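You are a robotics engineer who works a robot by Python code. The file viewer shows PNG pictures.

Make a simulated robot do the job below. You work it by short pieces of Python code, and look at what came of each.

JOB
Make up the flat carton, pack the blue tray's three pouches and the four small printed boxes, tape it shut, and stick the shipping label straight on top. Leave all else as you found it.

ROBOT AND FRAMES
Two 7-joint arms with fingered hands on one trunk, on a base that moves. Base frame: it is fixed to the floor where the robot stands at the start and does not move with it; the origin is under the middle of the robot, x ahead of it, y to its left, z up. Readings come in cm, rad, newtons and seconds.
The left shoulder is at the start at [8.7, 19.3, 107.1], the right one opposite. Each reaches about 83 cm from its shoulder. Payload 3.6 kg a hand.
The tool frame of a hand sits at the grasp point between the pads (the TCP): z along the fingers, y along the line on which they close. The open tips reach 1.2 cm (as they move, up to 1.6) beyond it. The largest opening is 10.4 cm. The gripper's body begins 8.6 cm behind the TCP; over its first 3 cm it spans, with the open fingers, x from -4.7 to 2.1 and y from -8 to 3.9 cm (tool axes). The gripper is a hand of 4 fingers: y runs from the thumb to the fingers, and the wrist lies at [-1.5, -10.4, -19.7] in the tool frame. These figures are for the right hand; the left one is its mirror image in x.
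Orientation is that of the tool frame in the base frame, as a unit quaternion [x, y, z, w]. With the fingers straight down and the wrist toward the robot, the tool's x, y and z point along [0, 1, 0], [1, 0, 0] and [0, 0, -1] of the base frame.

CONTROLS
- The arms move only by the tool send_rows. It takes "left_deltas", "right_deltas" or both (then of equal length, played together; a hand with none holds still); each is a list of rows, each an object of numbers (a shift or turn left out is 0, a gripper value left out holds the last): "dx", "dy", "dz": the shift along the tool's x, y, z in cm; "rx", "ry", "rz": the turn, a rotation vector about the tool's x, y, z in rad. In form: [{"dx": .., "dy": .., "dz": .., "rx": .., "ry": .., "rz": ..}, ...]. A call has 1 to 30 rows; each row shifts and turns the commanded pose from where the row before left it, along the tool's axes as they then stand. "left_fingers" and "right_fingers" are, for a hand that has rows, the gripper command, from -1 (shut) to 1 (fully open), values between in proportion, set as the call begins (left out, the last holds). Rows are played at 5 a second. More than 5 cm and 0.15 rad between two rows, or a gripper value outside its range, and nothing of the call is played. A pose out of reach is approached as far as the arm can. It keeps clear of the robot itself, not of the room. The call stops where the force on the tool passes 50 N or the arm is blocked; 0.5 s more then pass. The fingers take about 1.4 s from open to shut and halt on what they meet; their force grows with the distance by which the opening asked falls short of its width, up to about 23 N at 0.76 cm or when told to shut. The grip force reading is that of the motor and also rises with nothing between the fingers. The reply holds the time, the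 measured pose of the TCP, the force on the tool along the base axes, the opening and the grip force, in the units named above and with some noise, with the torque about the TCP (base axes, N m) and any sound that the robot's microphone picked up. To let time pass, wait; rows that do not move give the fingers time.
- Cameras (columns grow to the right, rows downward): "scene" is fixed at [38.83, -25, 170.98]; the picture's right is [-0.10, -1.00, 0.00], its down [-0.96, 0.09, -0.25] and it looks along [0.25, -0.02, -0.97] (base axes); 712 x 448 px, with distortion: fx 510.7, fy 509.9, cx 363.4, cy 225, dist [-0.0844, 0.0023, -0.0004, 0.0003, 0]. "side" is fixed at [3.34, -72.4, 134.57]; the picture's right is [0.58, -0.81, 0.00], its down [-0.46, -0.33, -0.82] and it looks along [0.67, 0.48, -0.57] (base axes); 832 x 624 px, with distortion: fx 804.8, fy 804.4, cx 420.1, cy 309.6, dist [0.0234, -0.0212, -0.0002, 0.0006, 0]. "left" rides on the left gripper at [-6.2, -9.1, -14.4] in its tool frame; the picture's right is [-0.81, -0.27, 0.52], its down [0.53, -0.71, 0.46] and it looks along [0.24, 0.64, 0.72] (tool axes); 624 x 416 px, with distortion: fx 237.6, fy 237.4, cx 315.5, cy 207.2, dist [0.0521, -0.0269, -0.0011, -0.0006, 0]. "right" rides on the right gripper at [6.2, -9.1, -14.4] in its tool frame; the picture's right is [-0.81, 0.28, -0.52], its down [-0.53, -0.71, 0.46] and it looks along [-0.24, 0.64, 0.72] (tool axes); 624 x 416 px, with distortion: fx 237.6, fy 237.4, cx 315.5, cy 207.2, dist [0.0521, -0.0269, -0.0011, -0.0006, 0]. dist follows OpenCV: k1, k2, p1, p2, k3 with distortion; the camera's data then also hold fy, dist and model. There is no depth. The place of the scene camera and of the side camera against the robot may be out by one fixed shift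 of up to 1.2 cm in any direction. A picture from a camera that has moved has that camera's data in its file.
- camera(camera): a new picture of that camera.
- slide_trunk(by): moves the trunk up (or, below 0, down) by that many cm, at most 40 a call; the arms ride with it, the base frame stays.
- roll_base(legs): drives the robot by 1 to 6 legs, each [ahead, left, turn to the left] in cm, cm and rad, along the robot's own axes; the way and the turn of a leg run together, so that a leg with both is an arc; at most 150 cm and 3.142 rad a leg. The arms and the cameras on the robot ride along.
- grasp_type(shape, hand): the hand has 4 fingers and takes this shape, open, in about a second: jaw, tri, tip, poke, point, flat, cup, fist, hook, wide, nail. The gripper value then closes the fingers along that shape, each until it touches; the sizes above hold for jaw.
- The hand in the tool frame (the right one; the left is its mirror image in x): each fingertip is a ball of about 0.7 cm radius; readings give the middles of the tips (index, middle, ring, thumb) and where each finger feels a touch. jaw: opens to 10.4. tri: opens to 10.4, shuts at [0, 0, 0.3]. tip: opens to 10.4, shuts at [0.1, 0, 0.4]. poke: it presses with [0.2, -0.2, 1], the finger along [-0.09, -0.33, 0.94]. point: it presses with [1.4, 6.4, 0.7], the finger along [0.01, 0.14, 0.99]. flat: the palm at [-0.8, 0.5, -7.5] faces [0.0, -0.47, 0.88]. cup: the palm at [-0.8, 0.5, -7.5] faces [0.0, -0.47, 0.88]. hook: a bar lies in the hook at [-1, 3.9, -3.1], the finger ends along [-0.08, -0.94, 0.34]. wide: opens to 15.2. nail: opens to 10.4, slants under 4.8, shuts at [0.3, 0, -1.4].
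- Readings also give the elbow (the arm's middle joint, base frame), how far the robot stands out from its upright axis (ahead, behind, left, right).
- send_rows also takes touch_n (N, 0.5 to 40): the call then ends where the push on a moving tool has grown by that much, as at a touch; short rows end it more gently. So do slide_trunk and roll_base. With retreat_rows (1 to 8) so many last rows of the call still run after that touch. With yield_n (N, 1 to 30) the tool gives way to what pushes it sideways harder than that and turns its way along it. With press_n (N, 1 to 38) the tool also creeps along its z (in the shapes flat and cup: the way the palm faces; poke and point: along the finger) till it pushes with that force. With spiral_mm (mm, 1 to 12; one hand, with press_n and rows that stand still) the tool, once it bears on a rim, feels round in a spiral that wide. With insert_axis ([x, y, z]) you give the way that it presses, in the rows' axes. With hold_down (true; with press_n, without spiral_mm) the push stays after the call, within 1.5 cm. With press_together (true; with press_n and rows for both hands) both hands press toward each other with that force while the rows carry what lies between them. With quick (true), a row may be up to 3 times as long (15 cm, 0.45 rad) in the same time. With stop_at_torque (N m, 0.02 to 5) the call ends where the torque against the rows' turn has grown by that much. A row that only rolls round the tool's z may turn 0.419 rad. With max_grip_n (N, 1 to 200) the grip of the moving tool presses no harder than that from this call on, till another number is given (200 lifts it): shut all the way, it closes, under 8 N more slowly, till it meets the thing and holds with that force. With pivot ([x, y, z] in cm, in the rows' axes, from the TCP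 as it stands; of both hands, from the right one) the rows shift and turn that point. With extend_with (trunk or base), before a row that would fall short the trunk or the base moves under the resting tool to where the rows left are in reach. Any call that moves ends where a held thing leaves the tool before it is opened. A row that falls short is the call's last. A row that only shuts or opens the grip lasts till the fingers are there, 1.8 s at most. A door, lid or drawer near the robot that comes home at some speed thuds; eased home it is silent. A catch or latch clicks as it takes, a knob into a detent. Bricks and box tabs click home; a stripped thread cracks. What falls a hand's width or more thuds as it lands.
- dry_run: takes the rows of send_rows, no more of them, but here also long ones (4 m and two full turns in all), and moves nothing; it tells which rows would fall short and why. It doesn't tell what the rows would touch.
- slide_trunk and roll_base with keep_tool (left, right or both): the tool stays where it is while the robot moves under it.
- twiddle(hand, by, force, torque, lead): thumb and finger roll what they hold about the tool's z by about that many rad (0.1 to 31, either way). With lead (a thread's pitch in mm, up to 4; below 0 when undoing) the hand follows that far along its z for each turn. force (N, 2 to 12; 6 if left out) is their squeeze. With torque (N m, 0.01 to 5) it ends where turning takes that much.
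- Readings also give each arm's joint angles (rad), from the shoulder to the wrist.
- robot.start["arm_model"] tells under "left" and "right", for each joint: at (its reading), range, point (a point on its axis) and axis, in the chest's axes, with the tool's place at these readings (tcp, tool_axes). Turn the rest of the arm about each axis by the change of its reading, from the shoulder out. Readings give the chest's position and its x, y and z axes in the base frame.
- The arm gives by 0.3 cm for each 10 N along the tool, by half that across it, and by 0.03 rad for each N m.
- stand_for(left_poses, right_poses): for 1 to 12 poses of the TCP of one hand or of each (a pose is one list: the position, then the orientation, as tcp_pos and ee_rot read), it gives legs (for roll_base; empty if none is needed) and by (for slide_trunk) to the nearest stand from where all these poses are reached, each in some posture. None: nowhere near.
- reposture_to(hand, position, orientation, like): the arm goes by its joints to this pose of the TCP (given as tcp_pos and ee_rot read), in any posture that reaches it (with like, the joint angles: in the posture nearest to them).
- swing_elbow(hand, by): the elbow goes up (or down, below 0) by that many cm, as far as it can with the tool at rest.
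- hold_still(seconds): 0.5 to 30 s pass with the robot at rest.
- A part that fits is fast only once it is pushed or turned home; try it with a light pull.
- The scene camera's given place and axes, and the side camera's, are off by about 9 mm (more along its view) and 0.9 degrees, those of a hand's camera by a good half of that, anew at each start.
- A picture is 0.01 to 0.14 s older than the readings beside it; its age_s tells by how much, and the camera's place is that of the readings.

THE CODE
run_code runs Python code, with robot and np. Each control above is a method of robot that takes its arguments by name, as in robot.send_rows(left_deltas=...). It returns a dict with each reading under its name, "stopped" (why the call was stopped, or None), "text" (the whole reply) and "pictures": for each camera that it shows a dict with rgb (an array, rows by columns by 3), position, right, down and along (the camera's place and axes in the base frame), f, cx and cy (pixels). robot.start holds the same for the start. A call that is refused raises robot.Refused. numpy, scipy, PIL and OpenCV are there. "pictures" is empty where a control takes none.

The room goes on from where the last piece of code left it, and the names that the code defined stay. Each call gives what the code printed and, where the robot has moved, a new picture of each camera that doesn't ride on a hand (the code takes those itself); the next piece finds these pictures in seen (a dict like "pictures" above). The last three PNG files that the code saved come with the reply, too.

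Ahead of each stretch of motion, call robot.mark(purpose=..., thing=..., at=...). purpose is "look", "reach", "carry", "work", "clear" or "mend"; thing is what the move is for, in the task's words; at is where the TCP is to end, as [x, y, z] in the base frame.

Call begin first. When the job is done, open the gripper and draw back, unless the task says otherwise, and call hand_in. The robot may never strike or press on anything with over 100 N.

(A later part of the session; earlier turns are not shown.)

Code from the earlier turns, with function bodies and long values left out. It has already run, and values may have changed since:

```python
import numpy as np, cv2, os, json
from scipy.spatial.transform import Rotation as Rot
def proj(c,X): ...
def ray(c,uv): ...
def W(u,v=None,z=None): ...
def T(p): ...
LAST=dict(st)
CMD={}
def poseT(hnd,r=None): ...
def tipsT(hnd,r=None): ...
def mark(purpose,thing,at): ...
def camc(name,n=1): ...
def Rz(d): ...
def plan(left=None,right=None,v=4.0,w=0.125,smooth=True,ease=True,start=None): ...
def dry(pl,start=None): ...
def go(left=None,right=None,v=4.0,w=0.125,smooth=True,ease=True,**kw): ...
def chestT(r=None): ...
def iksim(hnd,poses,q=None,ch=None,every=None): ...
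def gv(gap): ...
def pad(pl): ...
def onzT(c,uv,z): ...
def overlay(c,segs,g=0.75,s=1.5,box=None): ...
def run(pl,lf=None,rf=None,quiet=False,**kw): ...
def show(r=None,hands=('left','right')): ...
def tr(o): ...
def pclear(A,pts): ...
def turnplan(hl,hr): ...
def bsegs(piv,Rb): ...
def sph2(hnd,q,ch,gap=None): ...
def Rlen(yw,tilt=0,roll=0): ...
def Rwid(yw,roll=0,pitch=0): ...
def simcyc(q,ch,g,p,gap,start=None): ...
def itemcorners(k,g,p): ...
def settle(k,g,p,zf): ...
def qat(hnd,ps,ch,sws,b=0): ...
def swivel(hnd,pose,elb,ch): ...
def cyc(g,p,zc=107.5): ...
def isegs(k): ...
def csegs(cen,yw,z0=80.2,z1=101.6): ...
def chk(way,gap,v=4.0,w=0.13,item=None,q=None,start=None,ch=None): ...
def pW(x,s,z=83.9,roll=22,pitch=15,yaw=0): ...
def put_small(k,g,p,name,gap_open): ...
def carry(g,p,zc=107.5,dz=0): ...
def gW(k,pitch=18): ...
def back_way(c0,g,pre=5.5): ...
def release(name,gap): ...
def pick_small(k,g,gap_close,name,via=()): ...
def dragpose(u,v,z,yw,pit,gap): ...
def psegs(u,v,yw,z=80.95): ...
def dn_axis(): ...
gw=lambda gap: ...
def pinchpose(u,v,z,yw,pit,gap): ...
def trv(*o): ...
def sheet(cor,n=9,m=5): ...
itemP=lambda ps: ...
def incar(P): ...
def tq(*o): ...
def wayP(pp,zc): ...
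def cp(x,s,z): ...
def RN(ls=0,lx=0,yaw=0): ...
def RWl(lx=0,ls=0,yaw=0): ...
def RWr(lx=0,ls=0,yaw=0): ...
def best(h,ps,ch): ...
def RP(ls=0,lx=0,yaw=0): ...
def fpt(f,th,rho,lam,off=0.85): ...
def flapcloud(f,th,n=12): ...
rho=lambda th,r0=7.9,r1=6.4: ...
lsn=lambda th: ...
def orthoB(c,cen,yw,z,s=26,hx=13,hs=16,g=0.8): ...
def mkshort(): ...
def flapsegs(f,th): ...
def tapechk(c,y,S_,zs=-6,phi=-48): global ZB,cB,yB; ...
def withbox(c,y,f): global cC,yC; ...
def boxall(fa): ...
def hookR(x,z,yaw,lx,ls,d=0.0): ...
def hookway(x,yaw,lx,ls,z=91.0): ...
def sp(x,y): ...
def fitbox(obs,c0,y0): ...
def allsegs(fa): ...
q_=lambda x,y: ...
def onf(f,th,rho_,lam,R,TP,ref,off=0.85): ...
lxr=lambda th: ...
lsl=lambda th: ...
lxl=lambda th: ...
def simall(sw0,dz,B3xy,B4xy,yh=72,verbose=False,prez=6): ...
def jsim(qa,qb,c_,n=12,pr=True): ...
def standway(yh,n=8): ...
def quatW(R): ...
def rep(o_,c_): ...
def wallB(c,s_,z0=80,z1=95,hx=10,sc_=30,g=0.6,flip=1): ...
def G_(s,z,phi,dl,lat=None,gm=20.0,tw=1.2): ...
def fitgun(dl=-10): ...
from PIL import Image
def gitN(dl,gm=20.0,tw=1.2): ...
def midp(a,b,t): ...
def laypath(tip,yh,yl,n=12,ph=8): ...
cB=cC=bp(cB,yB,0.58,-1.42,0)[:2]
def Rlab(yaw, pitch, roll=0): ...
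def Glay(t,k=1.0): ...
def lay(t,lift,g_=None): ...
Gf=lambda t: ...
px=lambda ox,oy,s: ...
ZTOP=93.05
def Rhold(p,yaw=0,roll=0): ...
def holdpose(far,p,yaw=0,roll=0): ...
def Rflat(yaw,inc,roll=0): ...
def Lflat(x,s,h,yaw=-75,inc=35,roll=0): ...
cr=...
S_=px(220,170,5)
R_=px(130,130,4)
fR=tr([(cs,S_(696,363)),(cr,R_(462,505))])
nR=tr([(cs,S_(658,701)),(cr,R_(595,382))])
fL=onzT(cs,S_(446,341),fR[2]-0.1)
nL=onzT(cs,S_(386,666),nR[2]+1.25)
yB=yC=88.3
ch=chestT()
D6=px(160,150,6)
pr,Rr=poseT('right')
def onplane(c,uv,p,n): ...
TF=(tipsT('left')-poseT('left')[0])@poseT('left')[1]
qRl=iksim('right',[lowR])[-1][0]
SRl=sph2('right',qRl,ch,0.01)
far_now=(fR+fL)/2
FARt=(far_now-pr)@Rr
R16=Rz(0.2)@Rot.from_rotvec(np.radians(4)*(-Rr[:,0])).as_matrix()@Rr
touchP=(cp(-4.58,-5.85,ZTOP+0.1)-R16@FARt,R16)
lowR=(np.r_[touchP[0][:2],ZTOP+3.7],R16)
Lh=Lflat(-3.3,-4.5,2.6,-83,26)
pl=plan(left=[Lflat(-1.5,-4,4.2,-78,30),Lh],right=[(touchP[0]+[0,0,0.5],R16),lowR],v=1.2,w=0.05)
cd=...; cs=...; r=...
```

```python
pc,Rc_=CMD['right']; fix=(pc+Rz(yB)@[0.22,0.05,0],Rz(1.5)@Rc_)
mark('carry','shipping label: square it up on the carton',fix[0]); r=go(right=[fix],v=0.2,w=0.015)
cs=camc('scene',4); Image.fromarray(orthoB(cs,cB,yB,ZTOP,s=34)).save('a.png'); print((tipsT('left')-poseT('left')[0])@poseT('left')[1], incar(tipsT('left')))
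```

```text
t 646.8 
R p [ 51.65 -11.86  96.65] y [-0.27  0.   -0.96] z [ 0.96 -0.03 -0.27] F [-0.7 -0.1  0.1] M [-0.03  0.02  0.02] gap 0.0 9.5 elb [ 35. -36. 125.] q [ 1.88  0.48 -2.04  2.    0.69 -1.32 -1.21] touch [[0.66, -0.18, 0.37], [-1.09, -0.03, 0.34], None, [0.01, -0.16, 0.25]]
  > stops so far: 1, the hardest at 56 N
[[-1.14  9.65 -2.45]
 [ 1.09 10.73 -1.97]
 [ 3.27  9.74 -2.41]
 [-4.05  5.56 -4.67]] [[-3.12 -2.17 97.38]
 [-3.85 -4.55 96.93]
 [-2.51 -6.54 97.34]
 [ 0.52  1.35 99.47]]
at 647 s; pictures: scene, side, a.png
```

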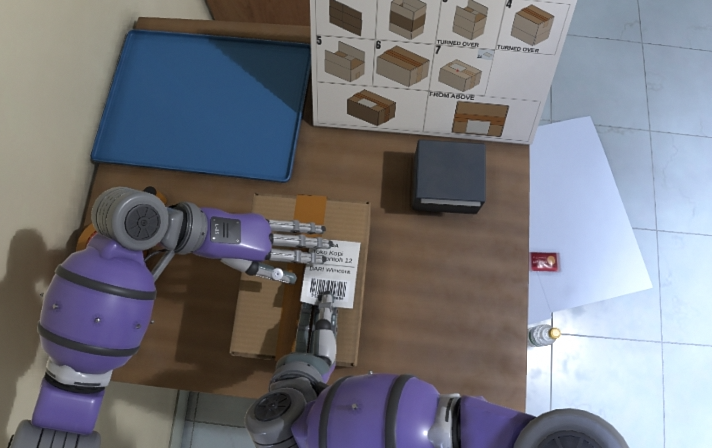

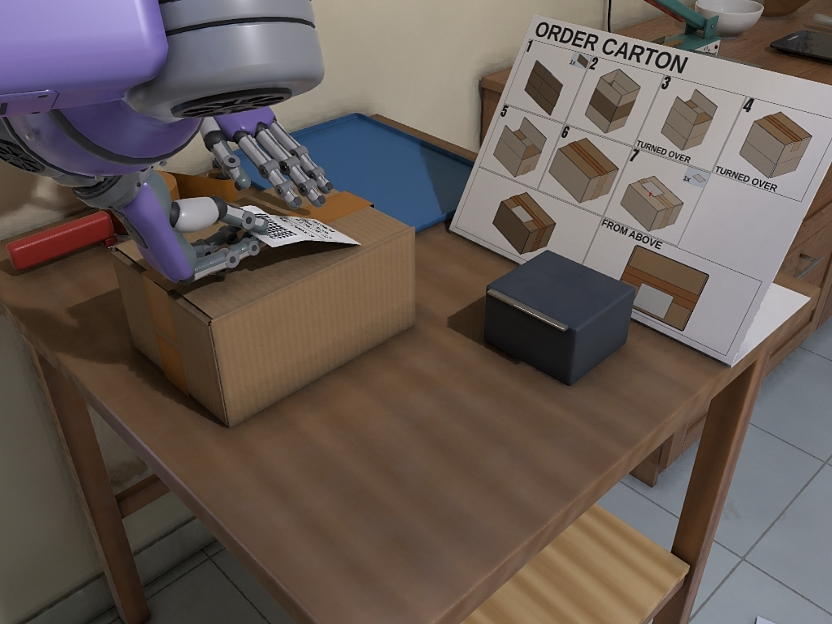

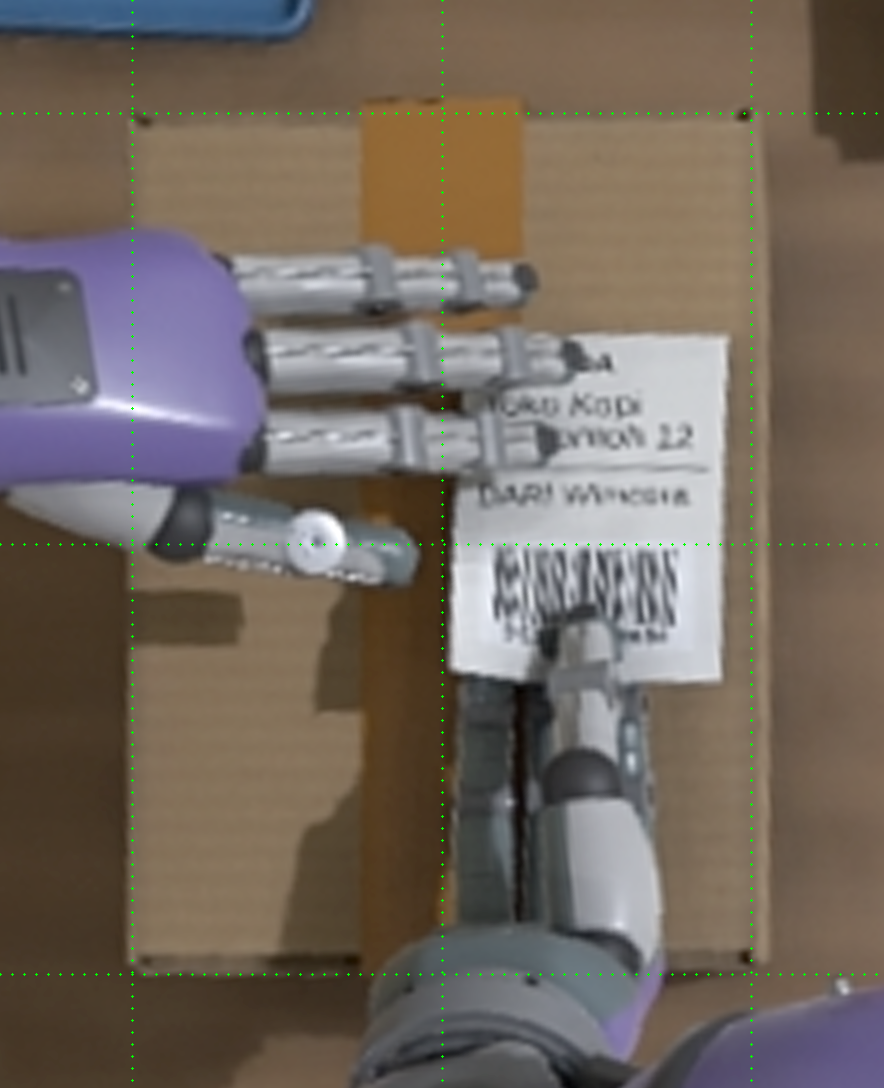

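```python
TF=(tipsT('left')-poseT('left')[0])@poseT('left')[1]; TIPF=TF[1].copy()
Lp=Lflat(-3.9,-4.7,-0.55,-83,23)
print((incar(Lp[0]+TF@Lp[1].T)-[0,0,ZTOP+0.7]).round(2))
mark('work','shipping label: press its far end on',Lp[0])
r=go(left=[Lflat(-3.9,-4.7,0.7,-83,23),Lp],v=0.6,w=0.03,smooth=False); show(LAST,('right',)); print(incar(tipsT('left')))
cs=camc('scene',4); Image.fromarray(orthoB(cs,cB,yB,ZTOP,s=34)).save('a.png')
cd=camc('side',3); Image.fromarray(overlay(cd,[],0.9,6,(160,150,430,310))).save('b.png')
```

```text
[[-3.13 -2.33 -0.17]
 [-3.9  -4.7  -0.55]
 [-2.56 -6.7  -0.2 ]
 [ 0.65  1.2   1.68]]
t 649.1 
L p [57.76 -0.9  90.54] y [ 0.12 -0.99  0.09] z [ 0.01 -0.09 -1.  ] F [-0.5  0.1  2.3] M [-0.21 -0.01 -0.01] gap 0.01 0.1 elb [ 29.  15. 112.] q [ 1.33  0.06 -0.55  0.64  1.21 -1.39 -1.36] touch [[-1.25, 9.7, -1.88], [1.01, 10.72, -1.63], None, None]
  > stops so far: 1, the hardest at 56 N
t 649.1 
R p [ 51.68 -11.84  96.64] y [-0.27  0.   -0.96] z [ 0.96 -0.04 -0.27] F [ 0.9  0.2 -0.8] M [0.03 0.03 0.01] gap 0.0 10.2 elb [ 35. -36. 125.] q [ 1.88  0.48 -2.04  2.    0.69 -1.32 -1.21] touch [[0.48, -0.17, 0.44], [-1.13, -0.21, 0.25], None, [0.05, -0.24, 0.34]]
  > stops so far: 1, the hardest at 56 N
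[[-3.04 -2.38 93.87]
 [-3.91 -4.68 93.7 ]
 [-2.47 -6.75 93.83]
 [ 0.75  1.14 95.7 ]]
at 649 s; pictures: scene, side, a.png, b.png
```

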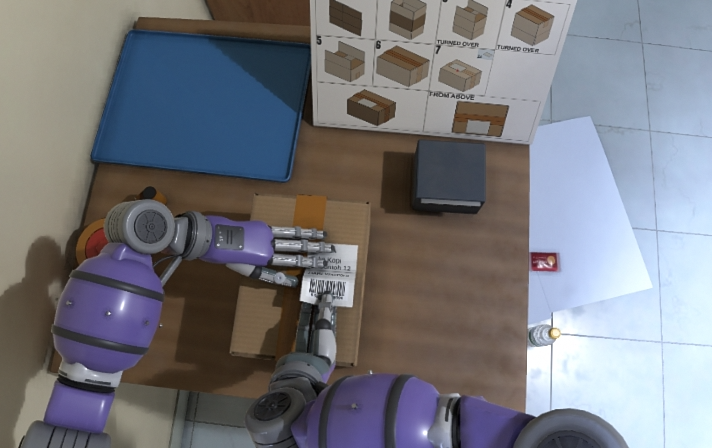

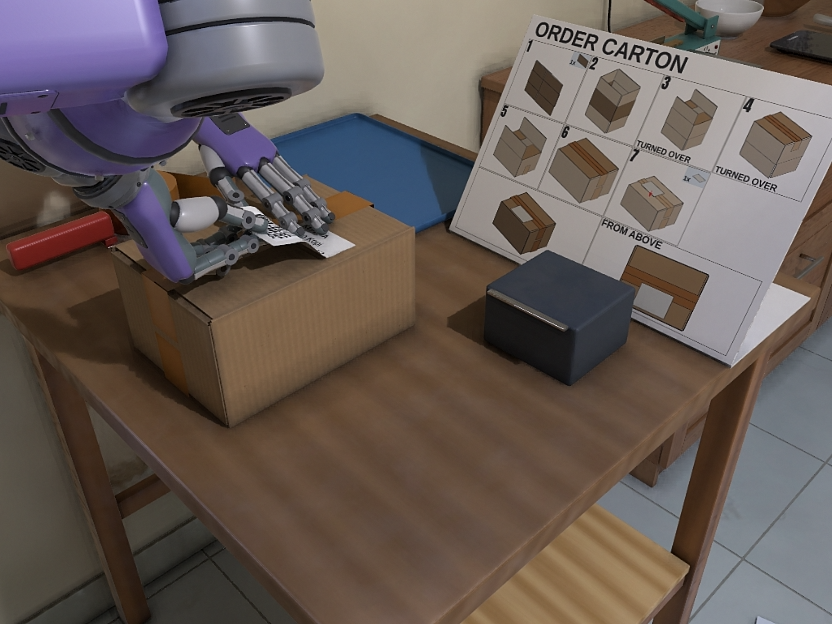

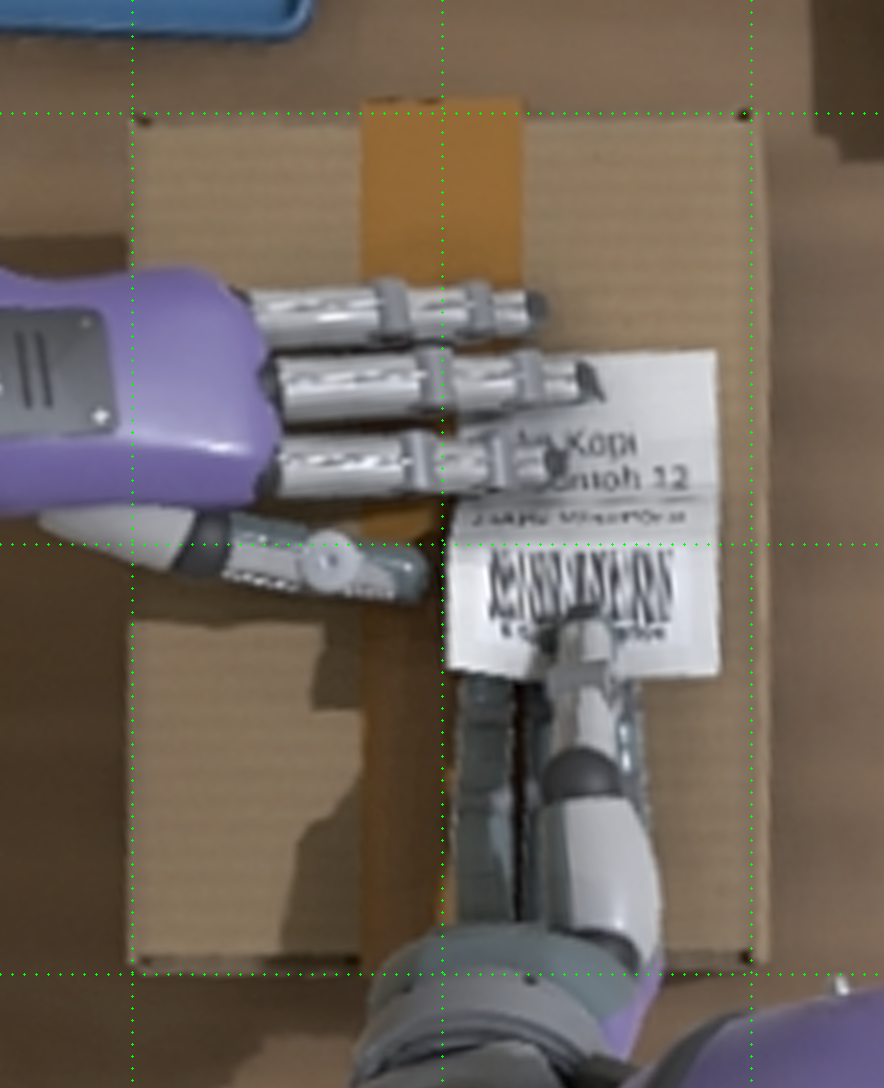

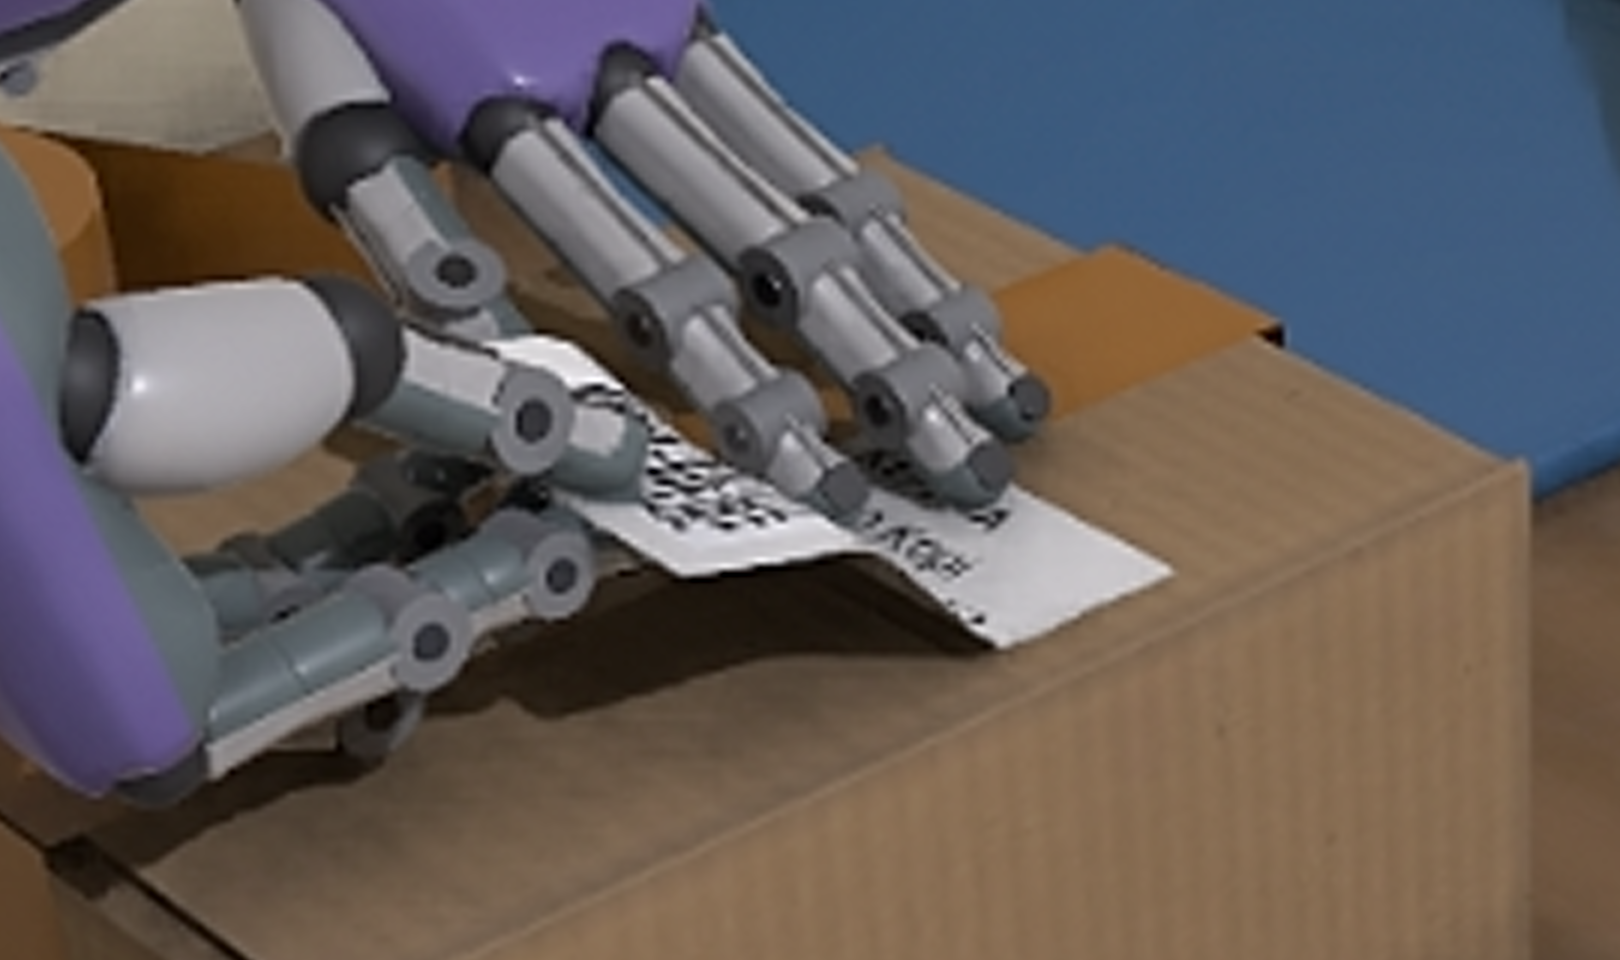

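```python
pc,Rc_=CMD['right']; sdir=Rz(yB)@[0,1,0.]
a=(pc+[0,0,0.45]-0.25*sdir,Rc_); b_=(pc+[0,0,0.8]+3.0*sdir,Rc_); c_=(pc+[0,0,3.5]+6.5*sdir+[0,-3.5,0],Rc_)
pr_=[(pc+[0,0,0.15]-0.1*sdir,Rc_),a,a,a]+plan(right=[b_,c_],start={'right':a},v=1.3)['right']
pl=pad({'right':pr_,'left':[(CMD['left'][0]+[0,0,-0.25],CMD['left'][1])]})
o=iksim('right',pl['right']); print(o[-1][0],o[-1][1]); r=dry(pl)
if 'every row is in reach' in r['text']:
    mark('clear','shipping label: let go of its near end',c_[0]); r=run(pl,rf=gv(1.5))
    cs=camc('scene',4); Image.fromarray(orthoB(cs,cB,yB,ZTOP,s=34)).save('a.png')
    cd=camc('side',3); Image.fromarray(overlay(cd,[],0.9,6,(160,150,430,310))).save('b.png')
    cr=camc('right',4); Image.fromarray(overlay(cr,[],0.9,4,(130,130,420,380))).save('c.png')
```

```text
[ 1.95  0.6  -2.05  2.32  0.69 -1.48 -1.11] 2.991849609126565e-08
every row is in reach
t 652.9 
R p [ 45.14 -15.13 100.17] y [-0.27  0.01 -0.96] z [ 0.96 -0.03 -0.27] F [-0.   0.3  1.1] M [-0.    0.03  0.02] gap 1.53 0.0 elb [ 34. -40. 127.] q [ 1.96  0.59 -2.05  2.33  0.69 -1.48 -1.1 ] touch [None, [-1.23, 0.91, 0.48], None, None]
L p [57.51 -1.   90.4 ] y [ 0.11 -0.99  0.11] z [ 0.02 -0.1  -0.99] F [-2.5 -0.4  4.5] M [-0.53 -0.18 -0.22] gap 0.01 0.1 elb [ 29.  15. 111.] q [ 1.32  0.07 -0.54  0.66  1.21 -1.38 -1.37] touch [None, [1.1, 10.59, -1.45], None, None]
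  > stops so far: 1, the hardest at 56 N
at 653 s; pictures: scene, side, a.png, b.png, c.png
```

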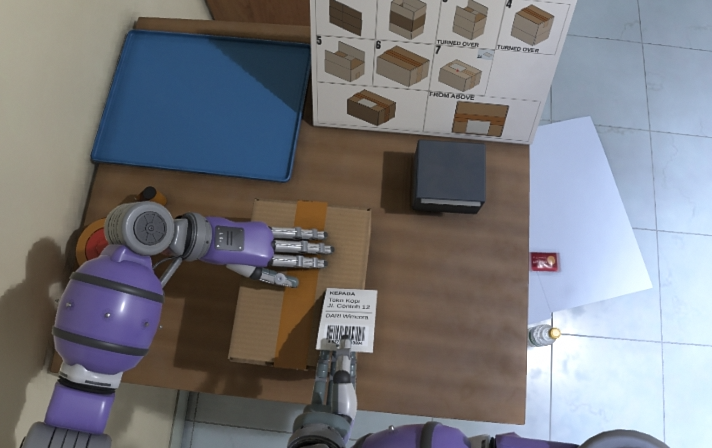

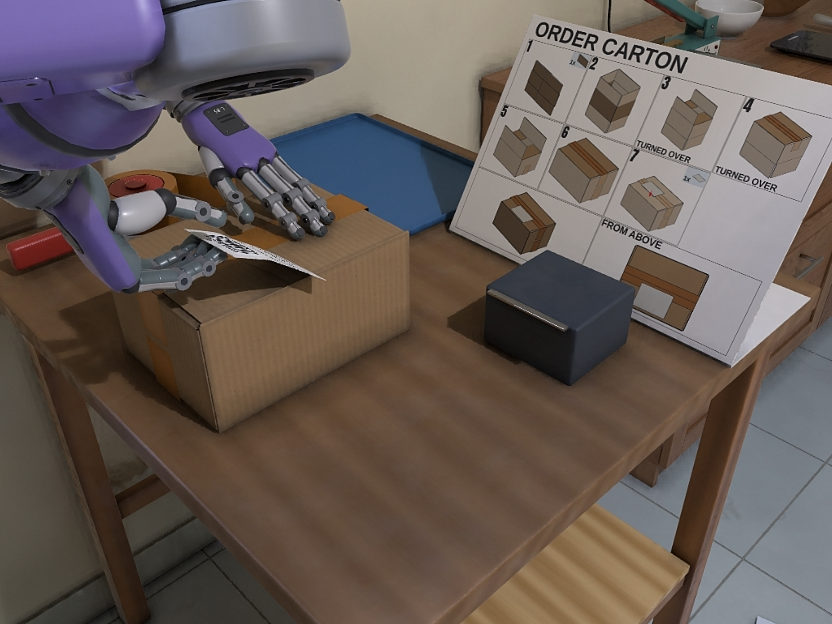

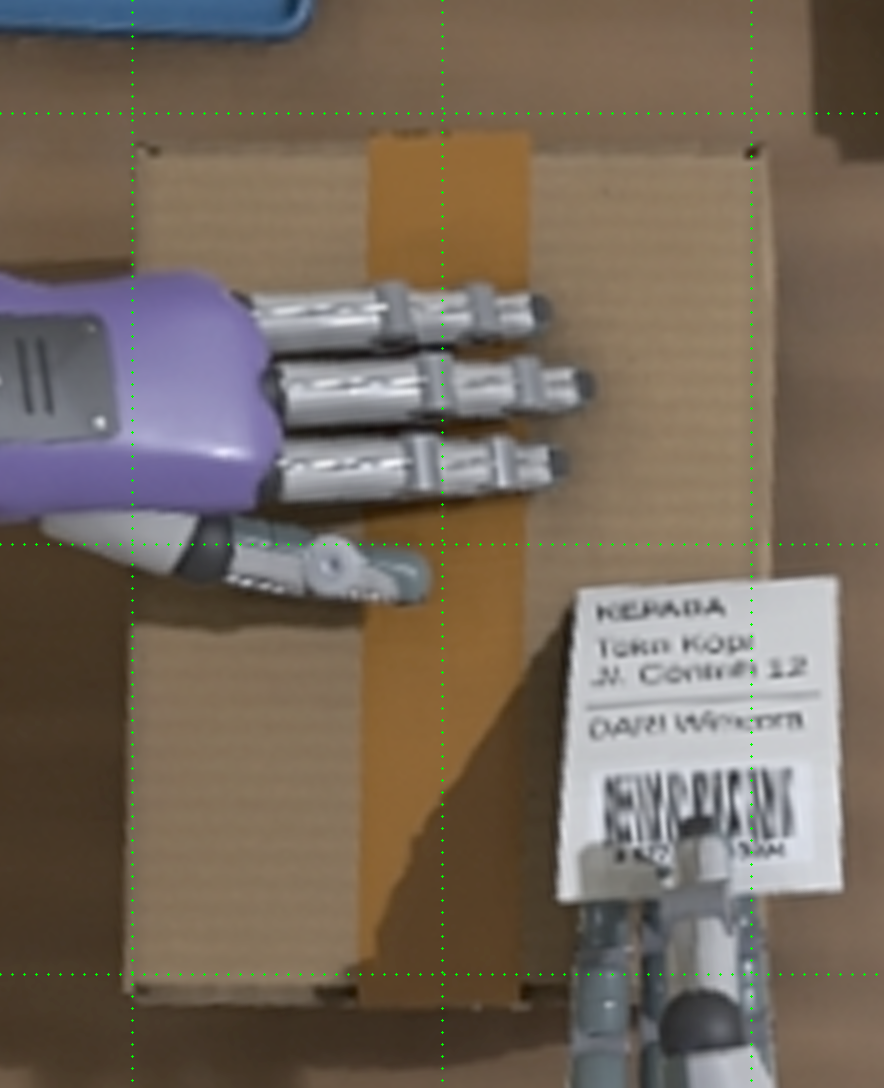

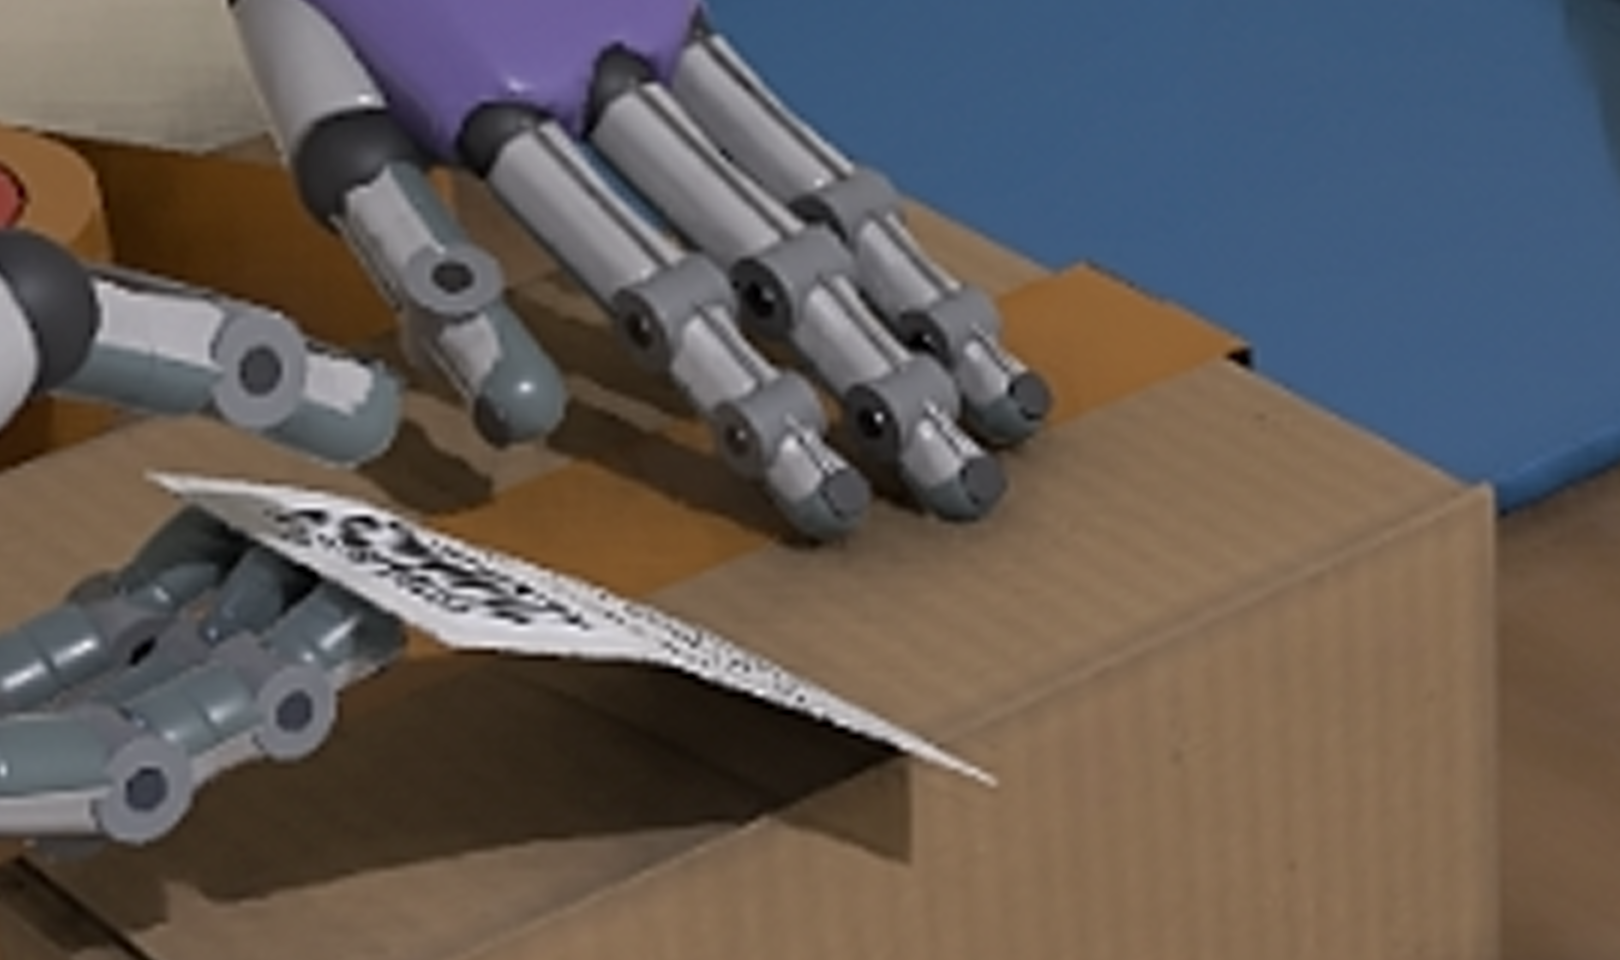

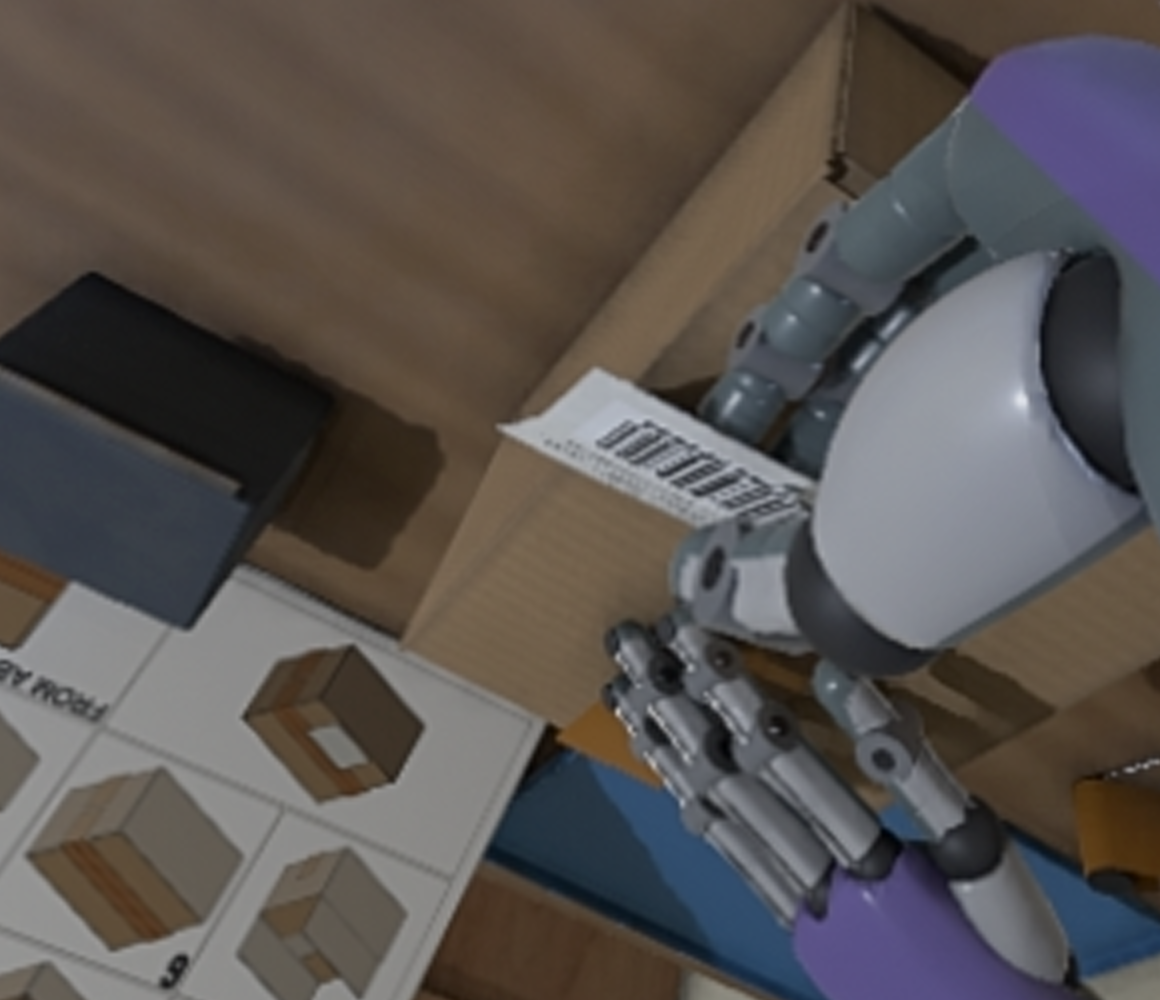

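```python
print(LAST['text'])
cl=camc('left',6); Image.fromarray(overlay(cl,[],0.7,5,(280,0,500,200))).save('a.png')
cd=camc('side',8); Image.fromarray(overlay(cd,[],0.7,9,(130,190,290,310))).save('b.png')
cs=camc('scene',8); Image.fromarray(overlay(cs,[],0.9,12,(300,280,390,380))).save('c.png')
print((tipsT('right')-poseT('right')[0])@poseT('right')[1])
```

```text
clock: 652.9
left_tcp_pos: [56.68, -9.79, 90.4]
left_ee_rot: [0.998, -0.02, 0.001, 0.053]
left_force: [-2.5, 0.0, 4.5]
left_moment: [-0.55, -0.1, -0.22]
left_finger_gap: 0.01
left_grasp_force: 0.1
left_shape: flat
left_fingertips: [[-1.11, 9.62, -2.45], [1.1, 10.55, -1.92], [3.27, 9.74, -2.41], [-4.05, 5.56, -4.67]]
left_touch: [-, [1.1, 10.59, -1.45], -, -]
left_joint angles: [1.323, 0.065, -0.539, 0.656, 1.213, -1.384, -1.367]
left_elbow: [30.94, 10.12, 111.4]
right_tcp_pos: [42.29, -21.86, 100.17]
right_ee_rot: [-0.51, 0.613, -0.465, 0.384]
right_force: [0.0, 0.3, 1.1]
right_moment: [0.0, 0.03, 0.02]
right_finger_gap: 1.53
right_grasp_force: 0.0
right_shape: jaw
right_fingertips: [[0.58, 1.52, 0.35], [-1.11, 1.49, 0.45], [-2.79, 1.5, -0.04], [0.03, -1.62, 0.3]]
right_touch: [-, [-1.23, 0.91, 0.48], -, -]
right_joint angles: [1.962, 0.595, -2.054, 2.325, 0.693, -1.477, -1.098]
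right_elbow: [27.88, -44.35, 126.67]
left joints allow a turn about the tool's z of: [0.0, -2.967]
right joints allow a turn about the tool's z of: [5.585, -1.571]
trunk travel left (down, up): [-48.4, 5.2]
robot x, y, heading: [-1.94, -7.93, -0.054]
stands out: [64.4, 26.0, 26.8, 41.8]
chest position: [0.26, -8.11, 126.56]
chest axes: [[0.9485, -0.0469, -0.3133], [0.0494, 0.9988, 0.0], [0.3129, -0.0154, 0.9497]]
stops so far: 1, the hardest at 56 N
[[ 0.58  1.52  0.35]
 [-1.11  1.49  0.45]
 [-2.79  1.5  -0.04]
 [ 0.03 -1.62  0.3 ]]
at 653 s; pictures: a.png, b.png, c.png
```

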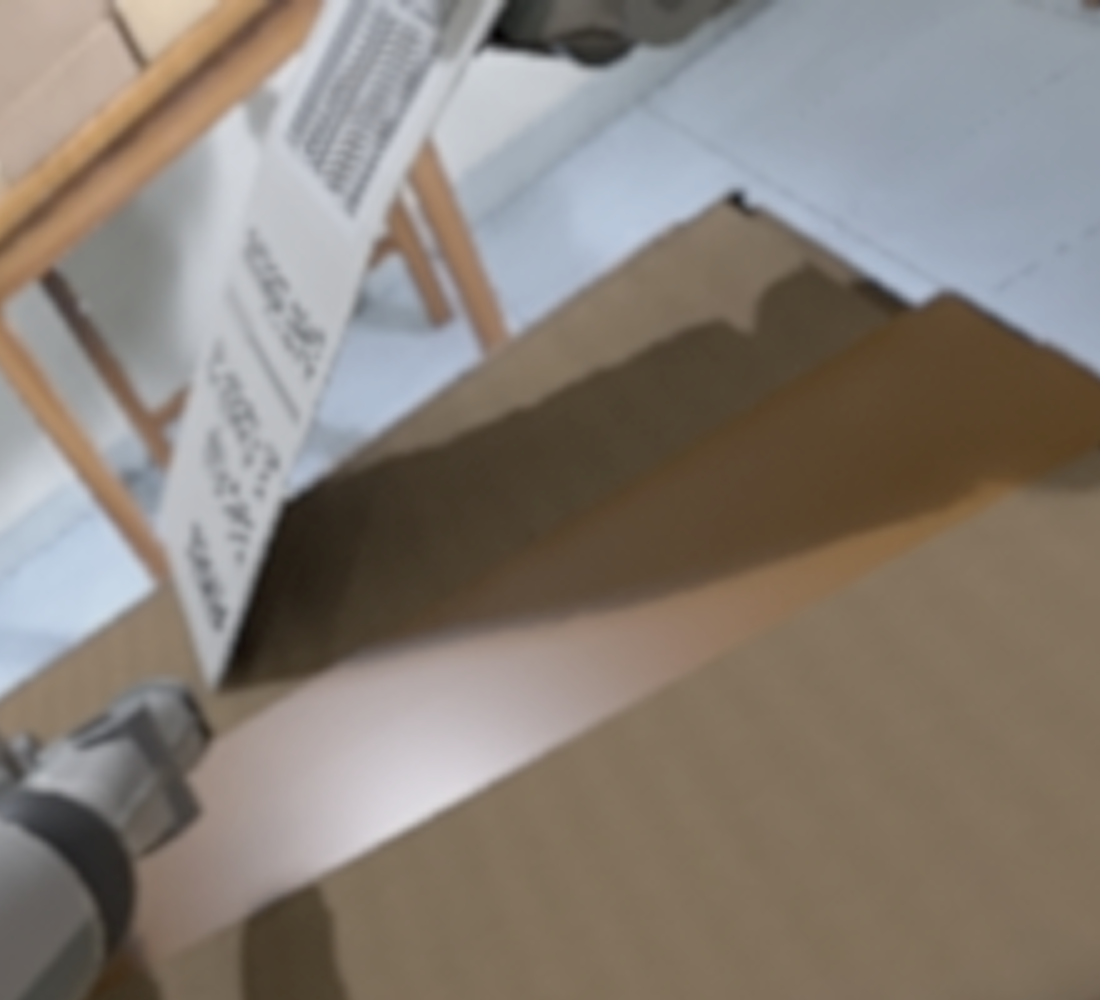

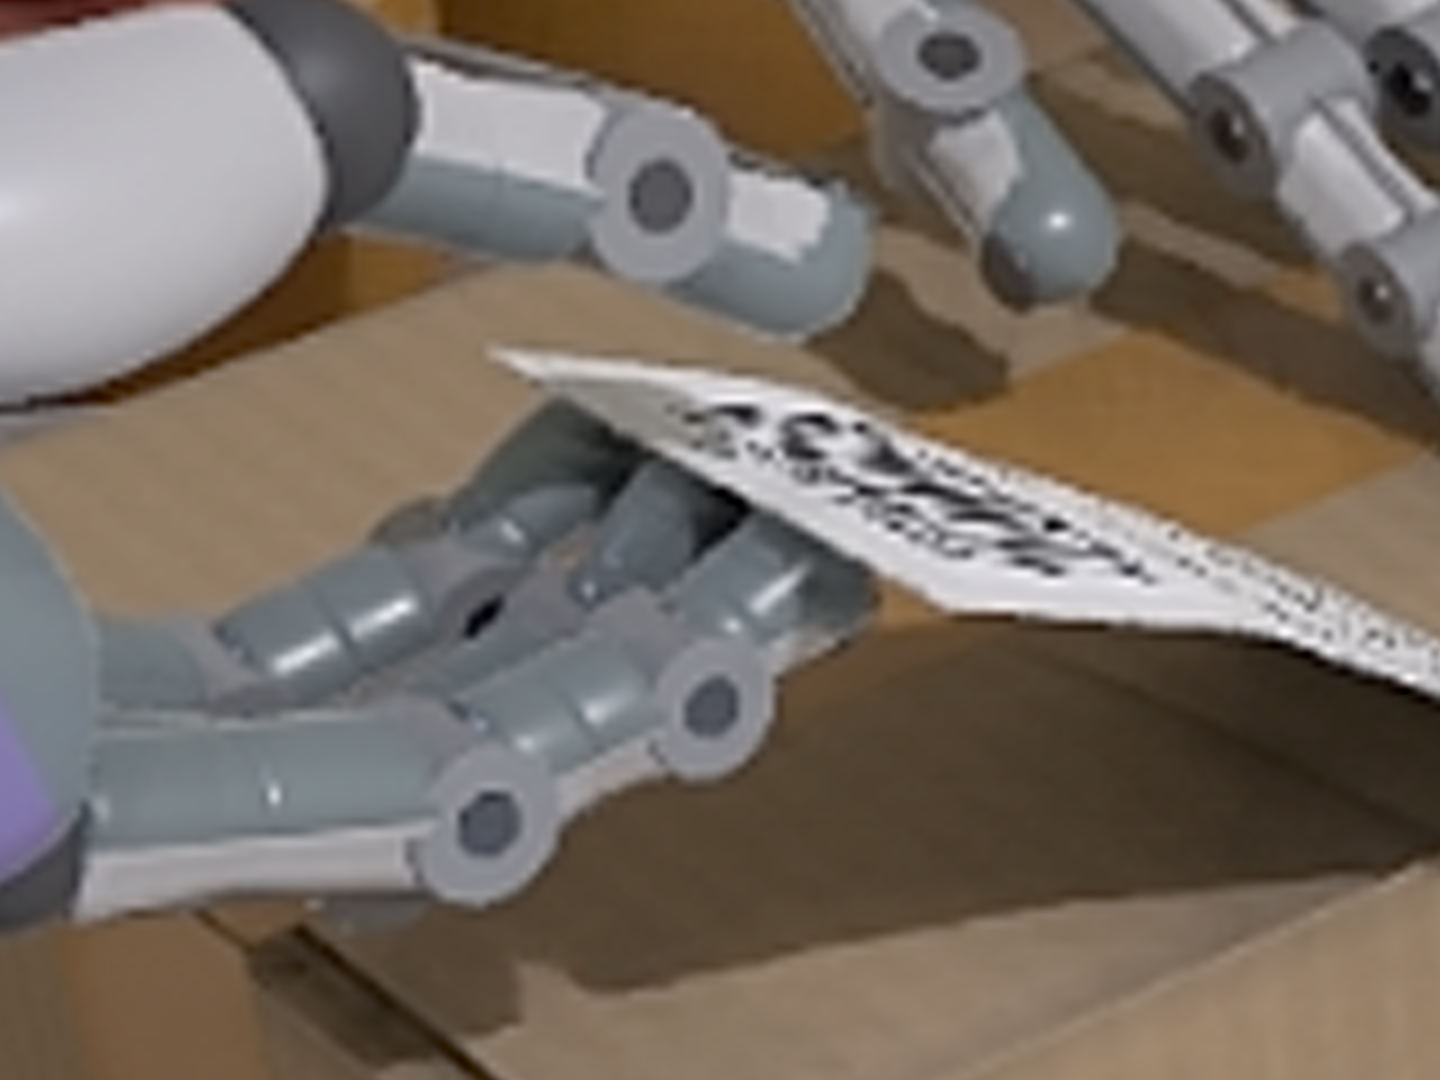

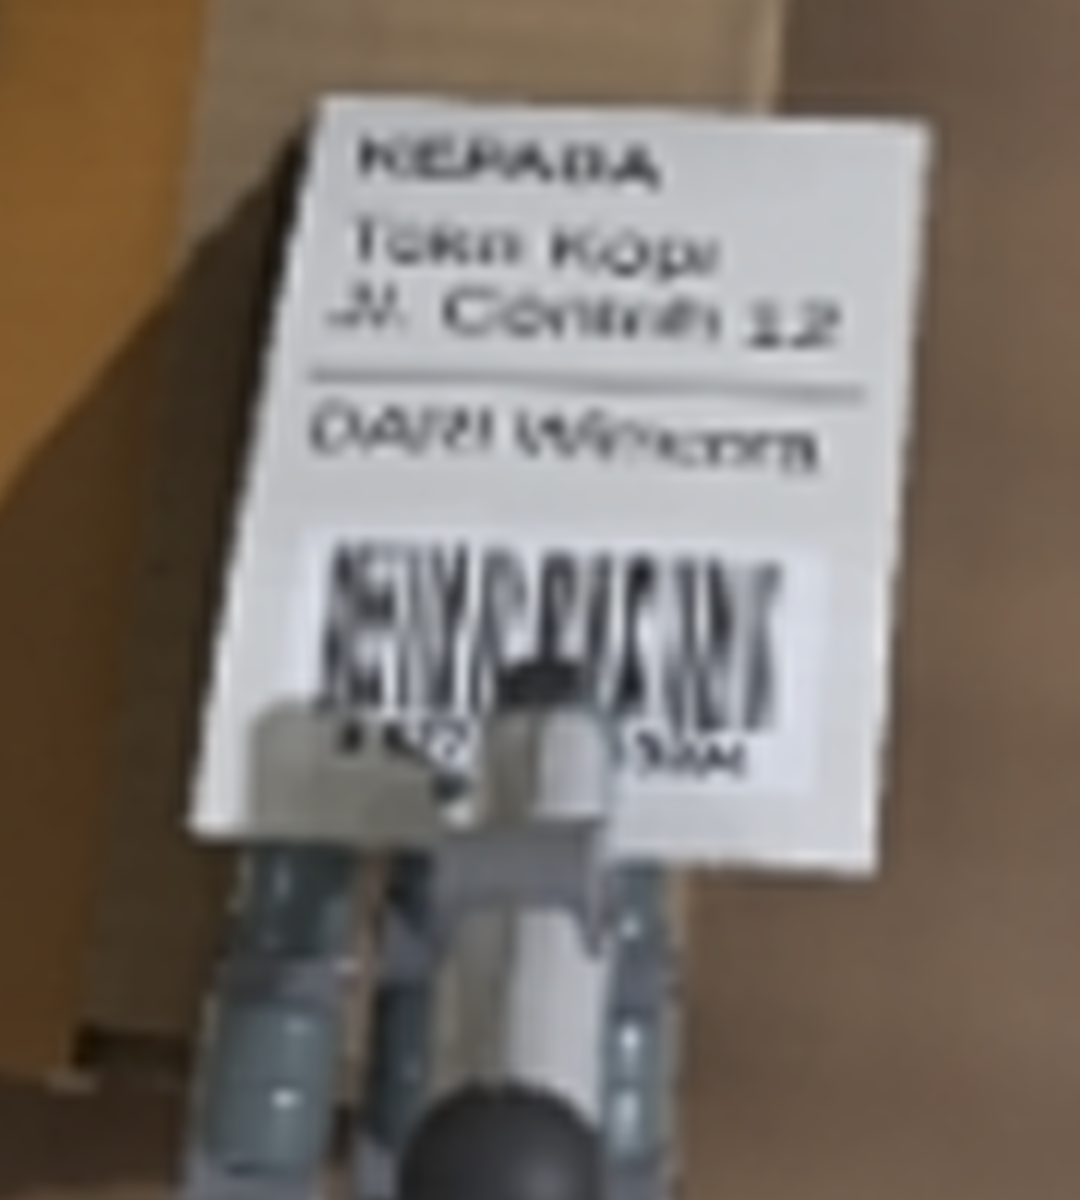

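```python
cr=camc('right',8); tt=tipsT('right')
def marks(c,s,box,g=0.8):
    im=overlay(c,[],g,s,box).copy()
    for p in tt:
        uv=(proj(c,W(p[None]))[0]+.5)*s-.5-np.array(box[:2])*s; cv2.circle(im,tuple(np.round(uv).astype(int)),3,(255,0,0),-1)
    return im
Image.fromarray(marks(cr,12,(245,200,355,295))).save('c.png')
Image.fromarray(marks(cs,24,(315,325,375,370))).save('a.png')
Image.fromarray(marks(cd,14,(165,205,275,290))).save('b.png')
```

```text
at 653 s; pictures: c.png, a.png, b.png
```

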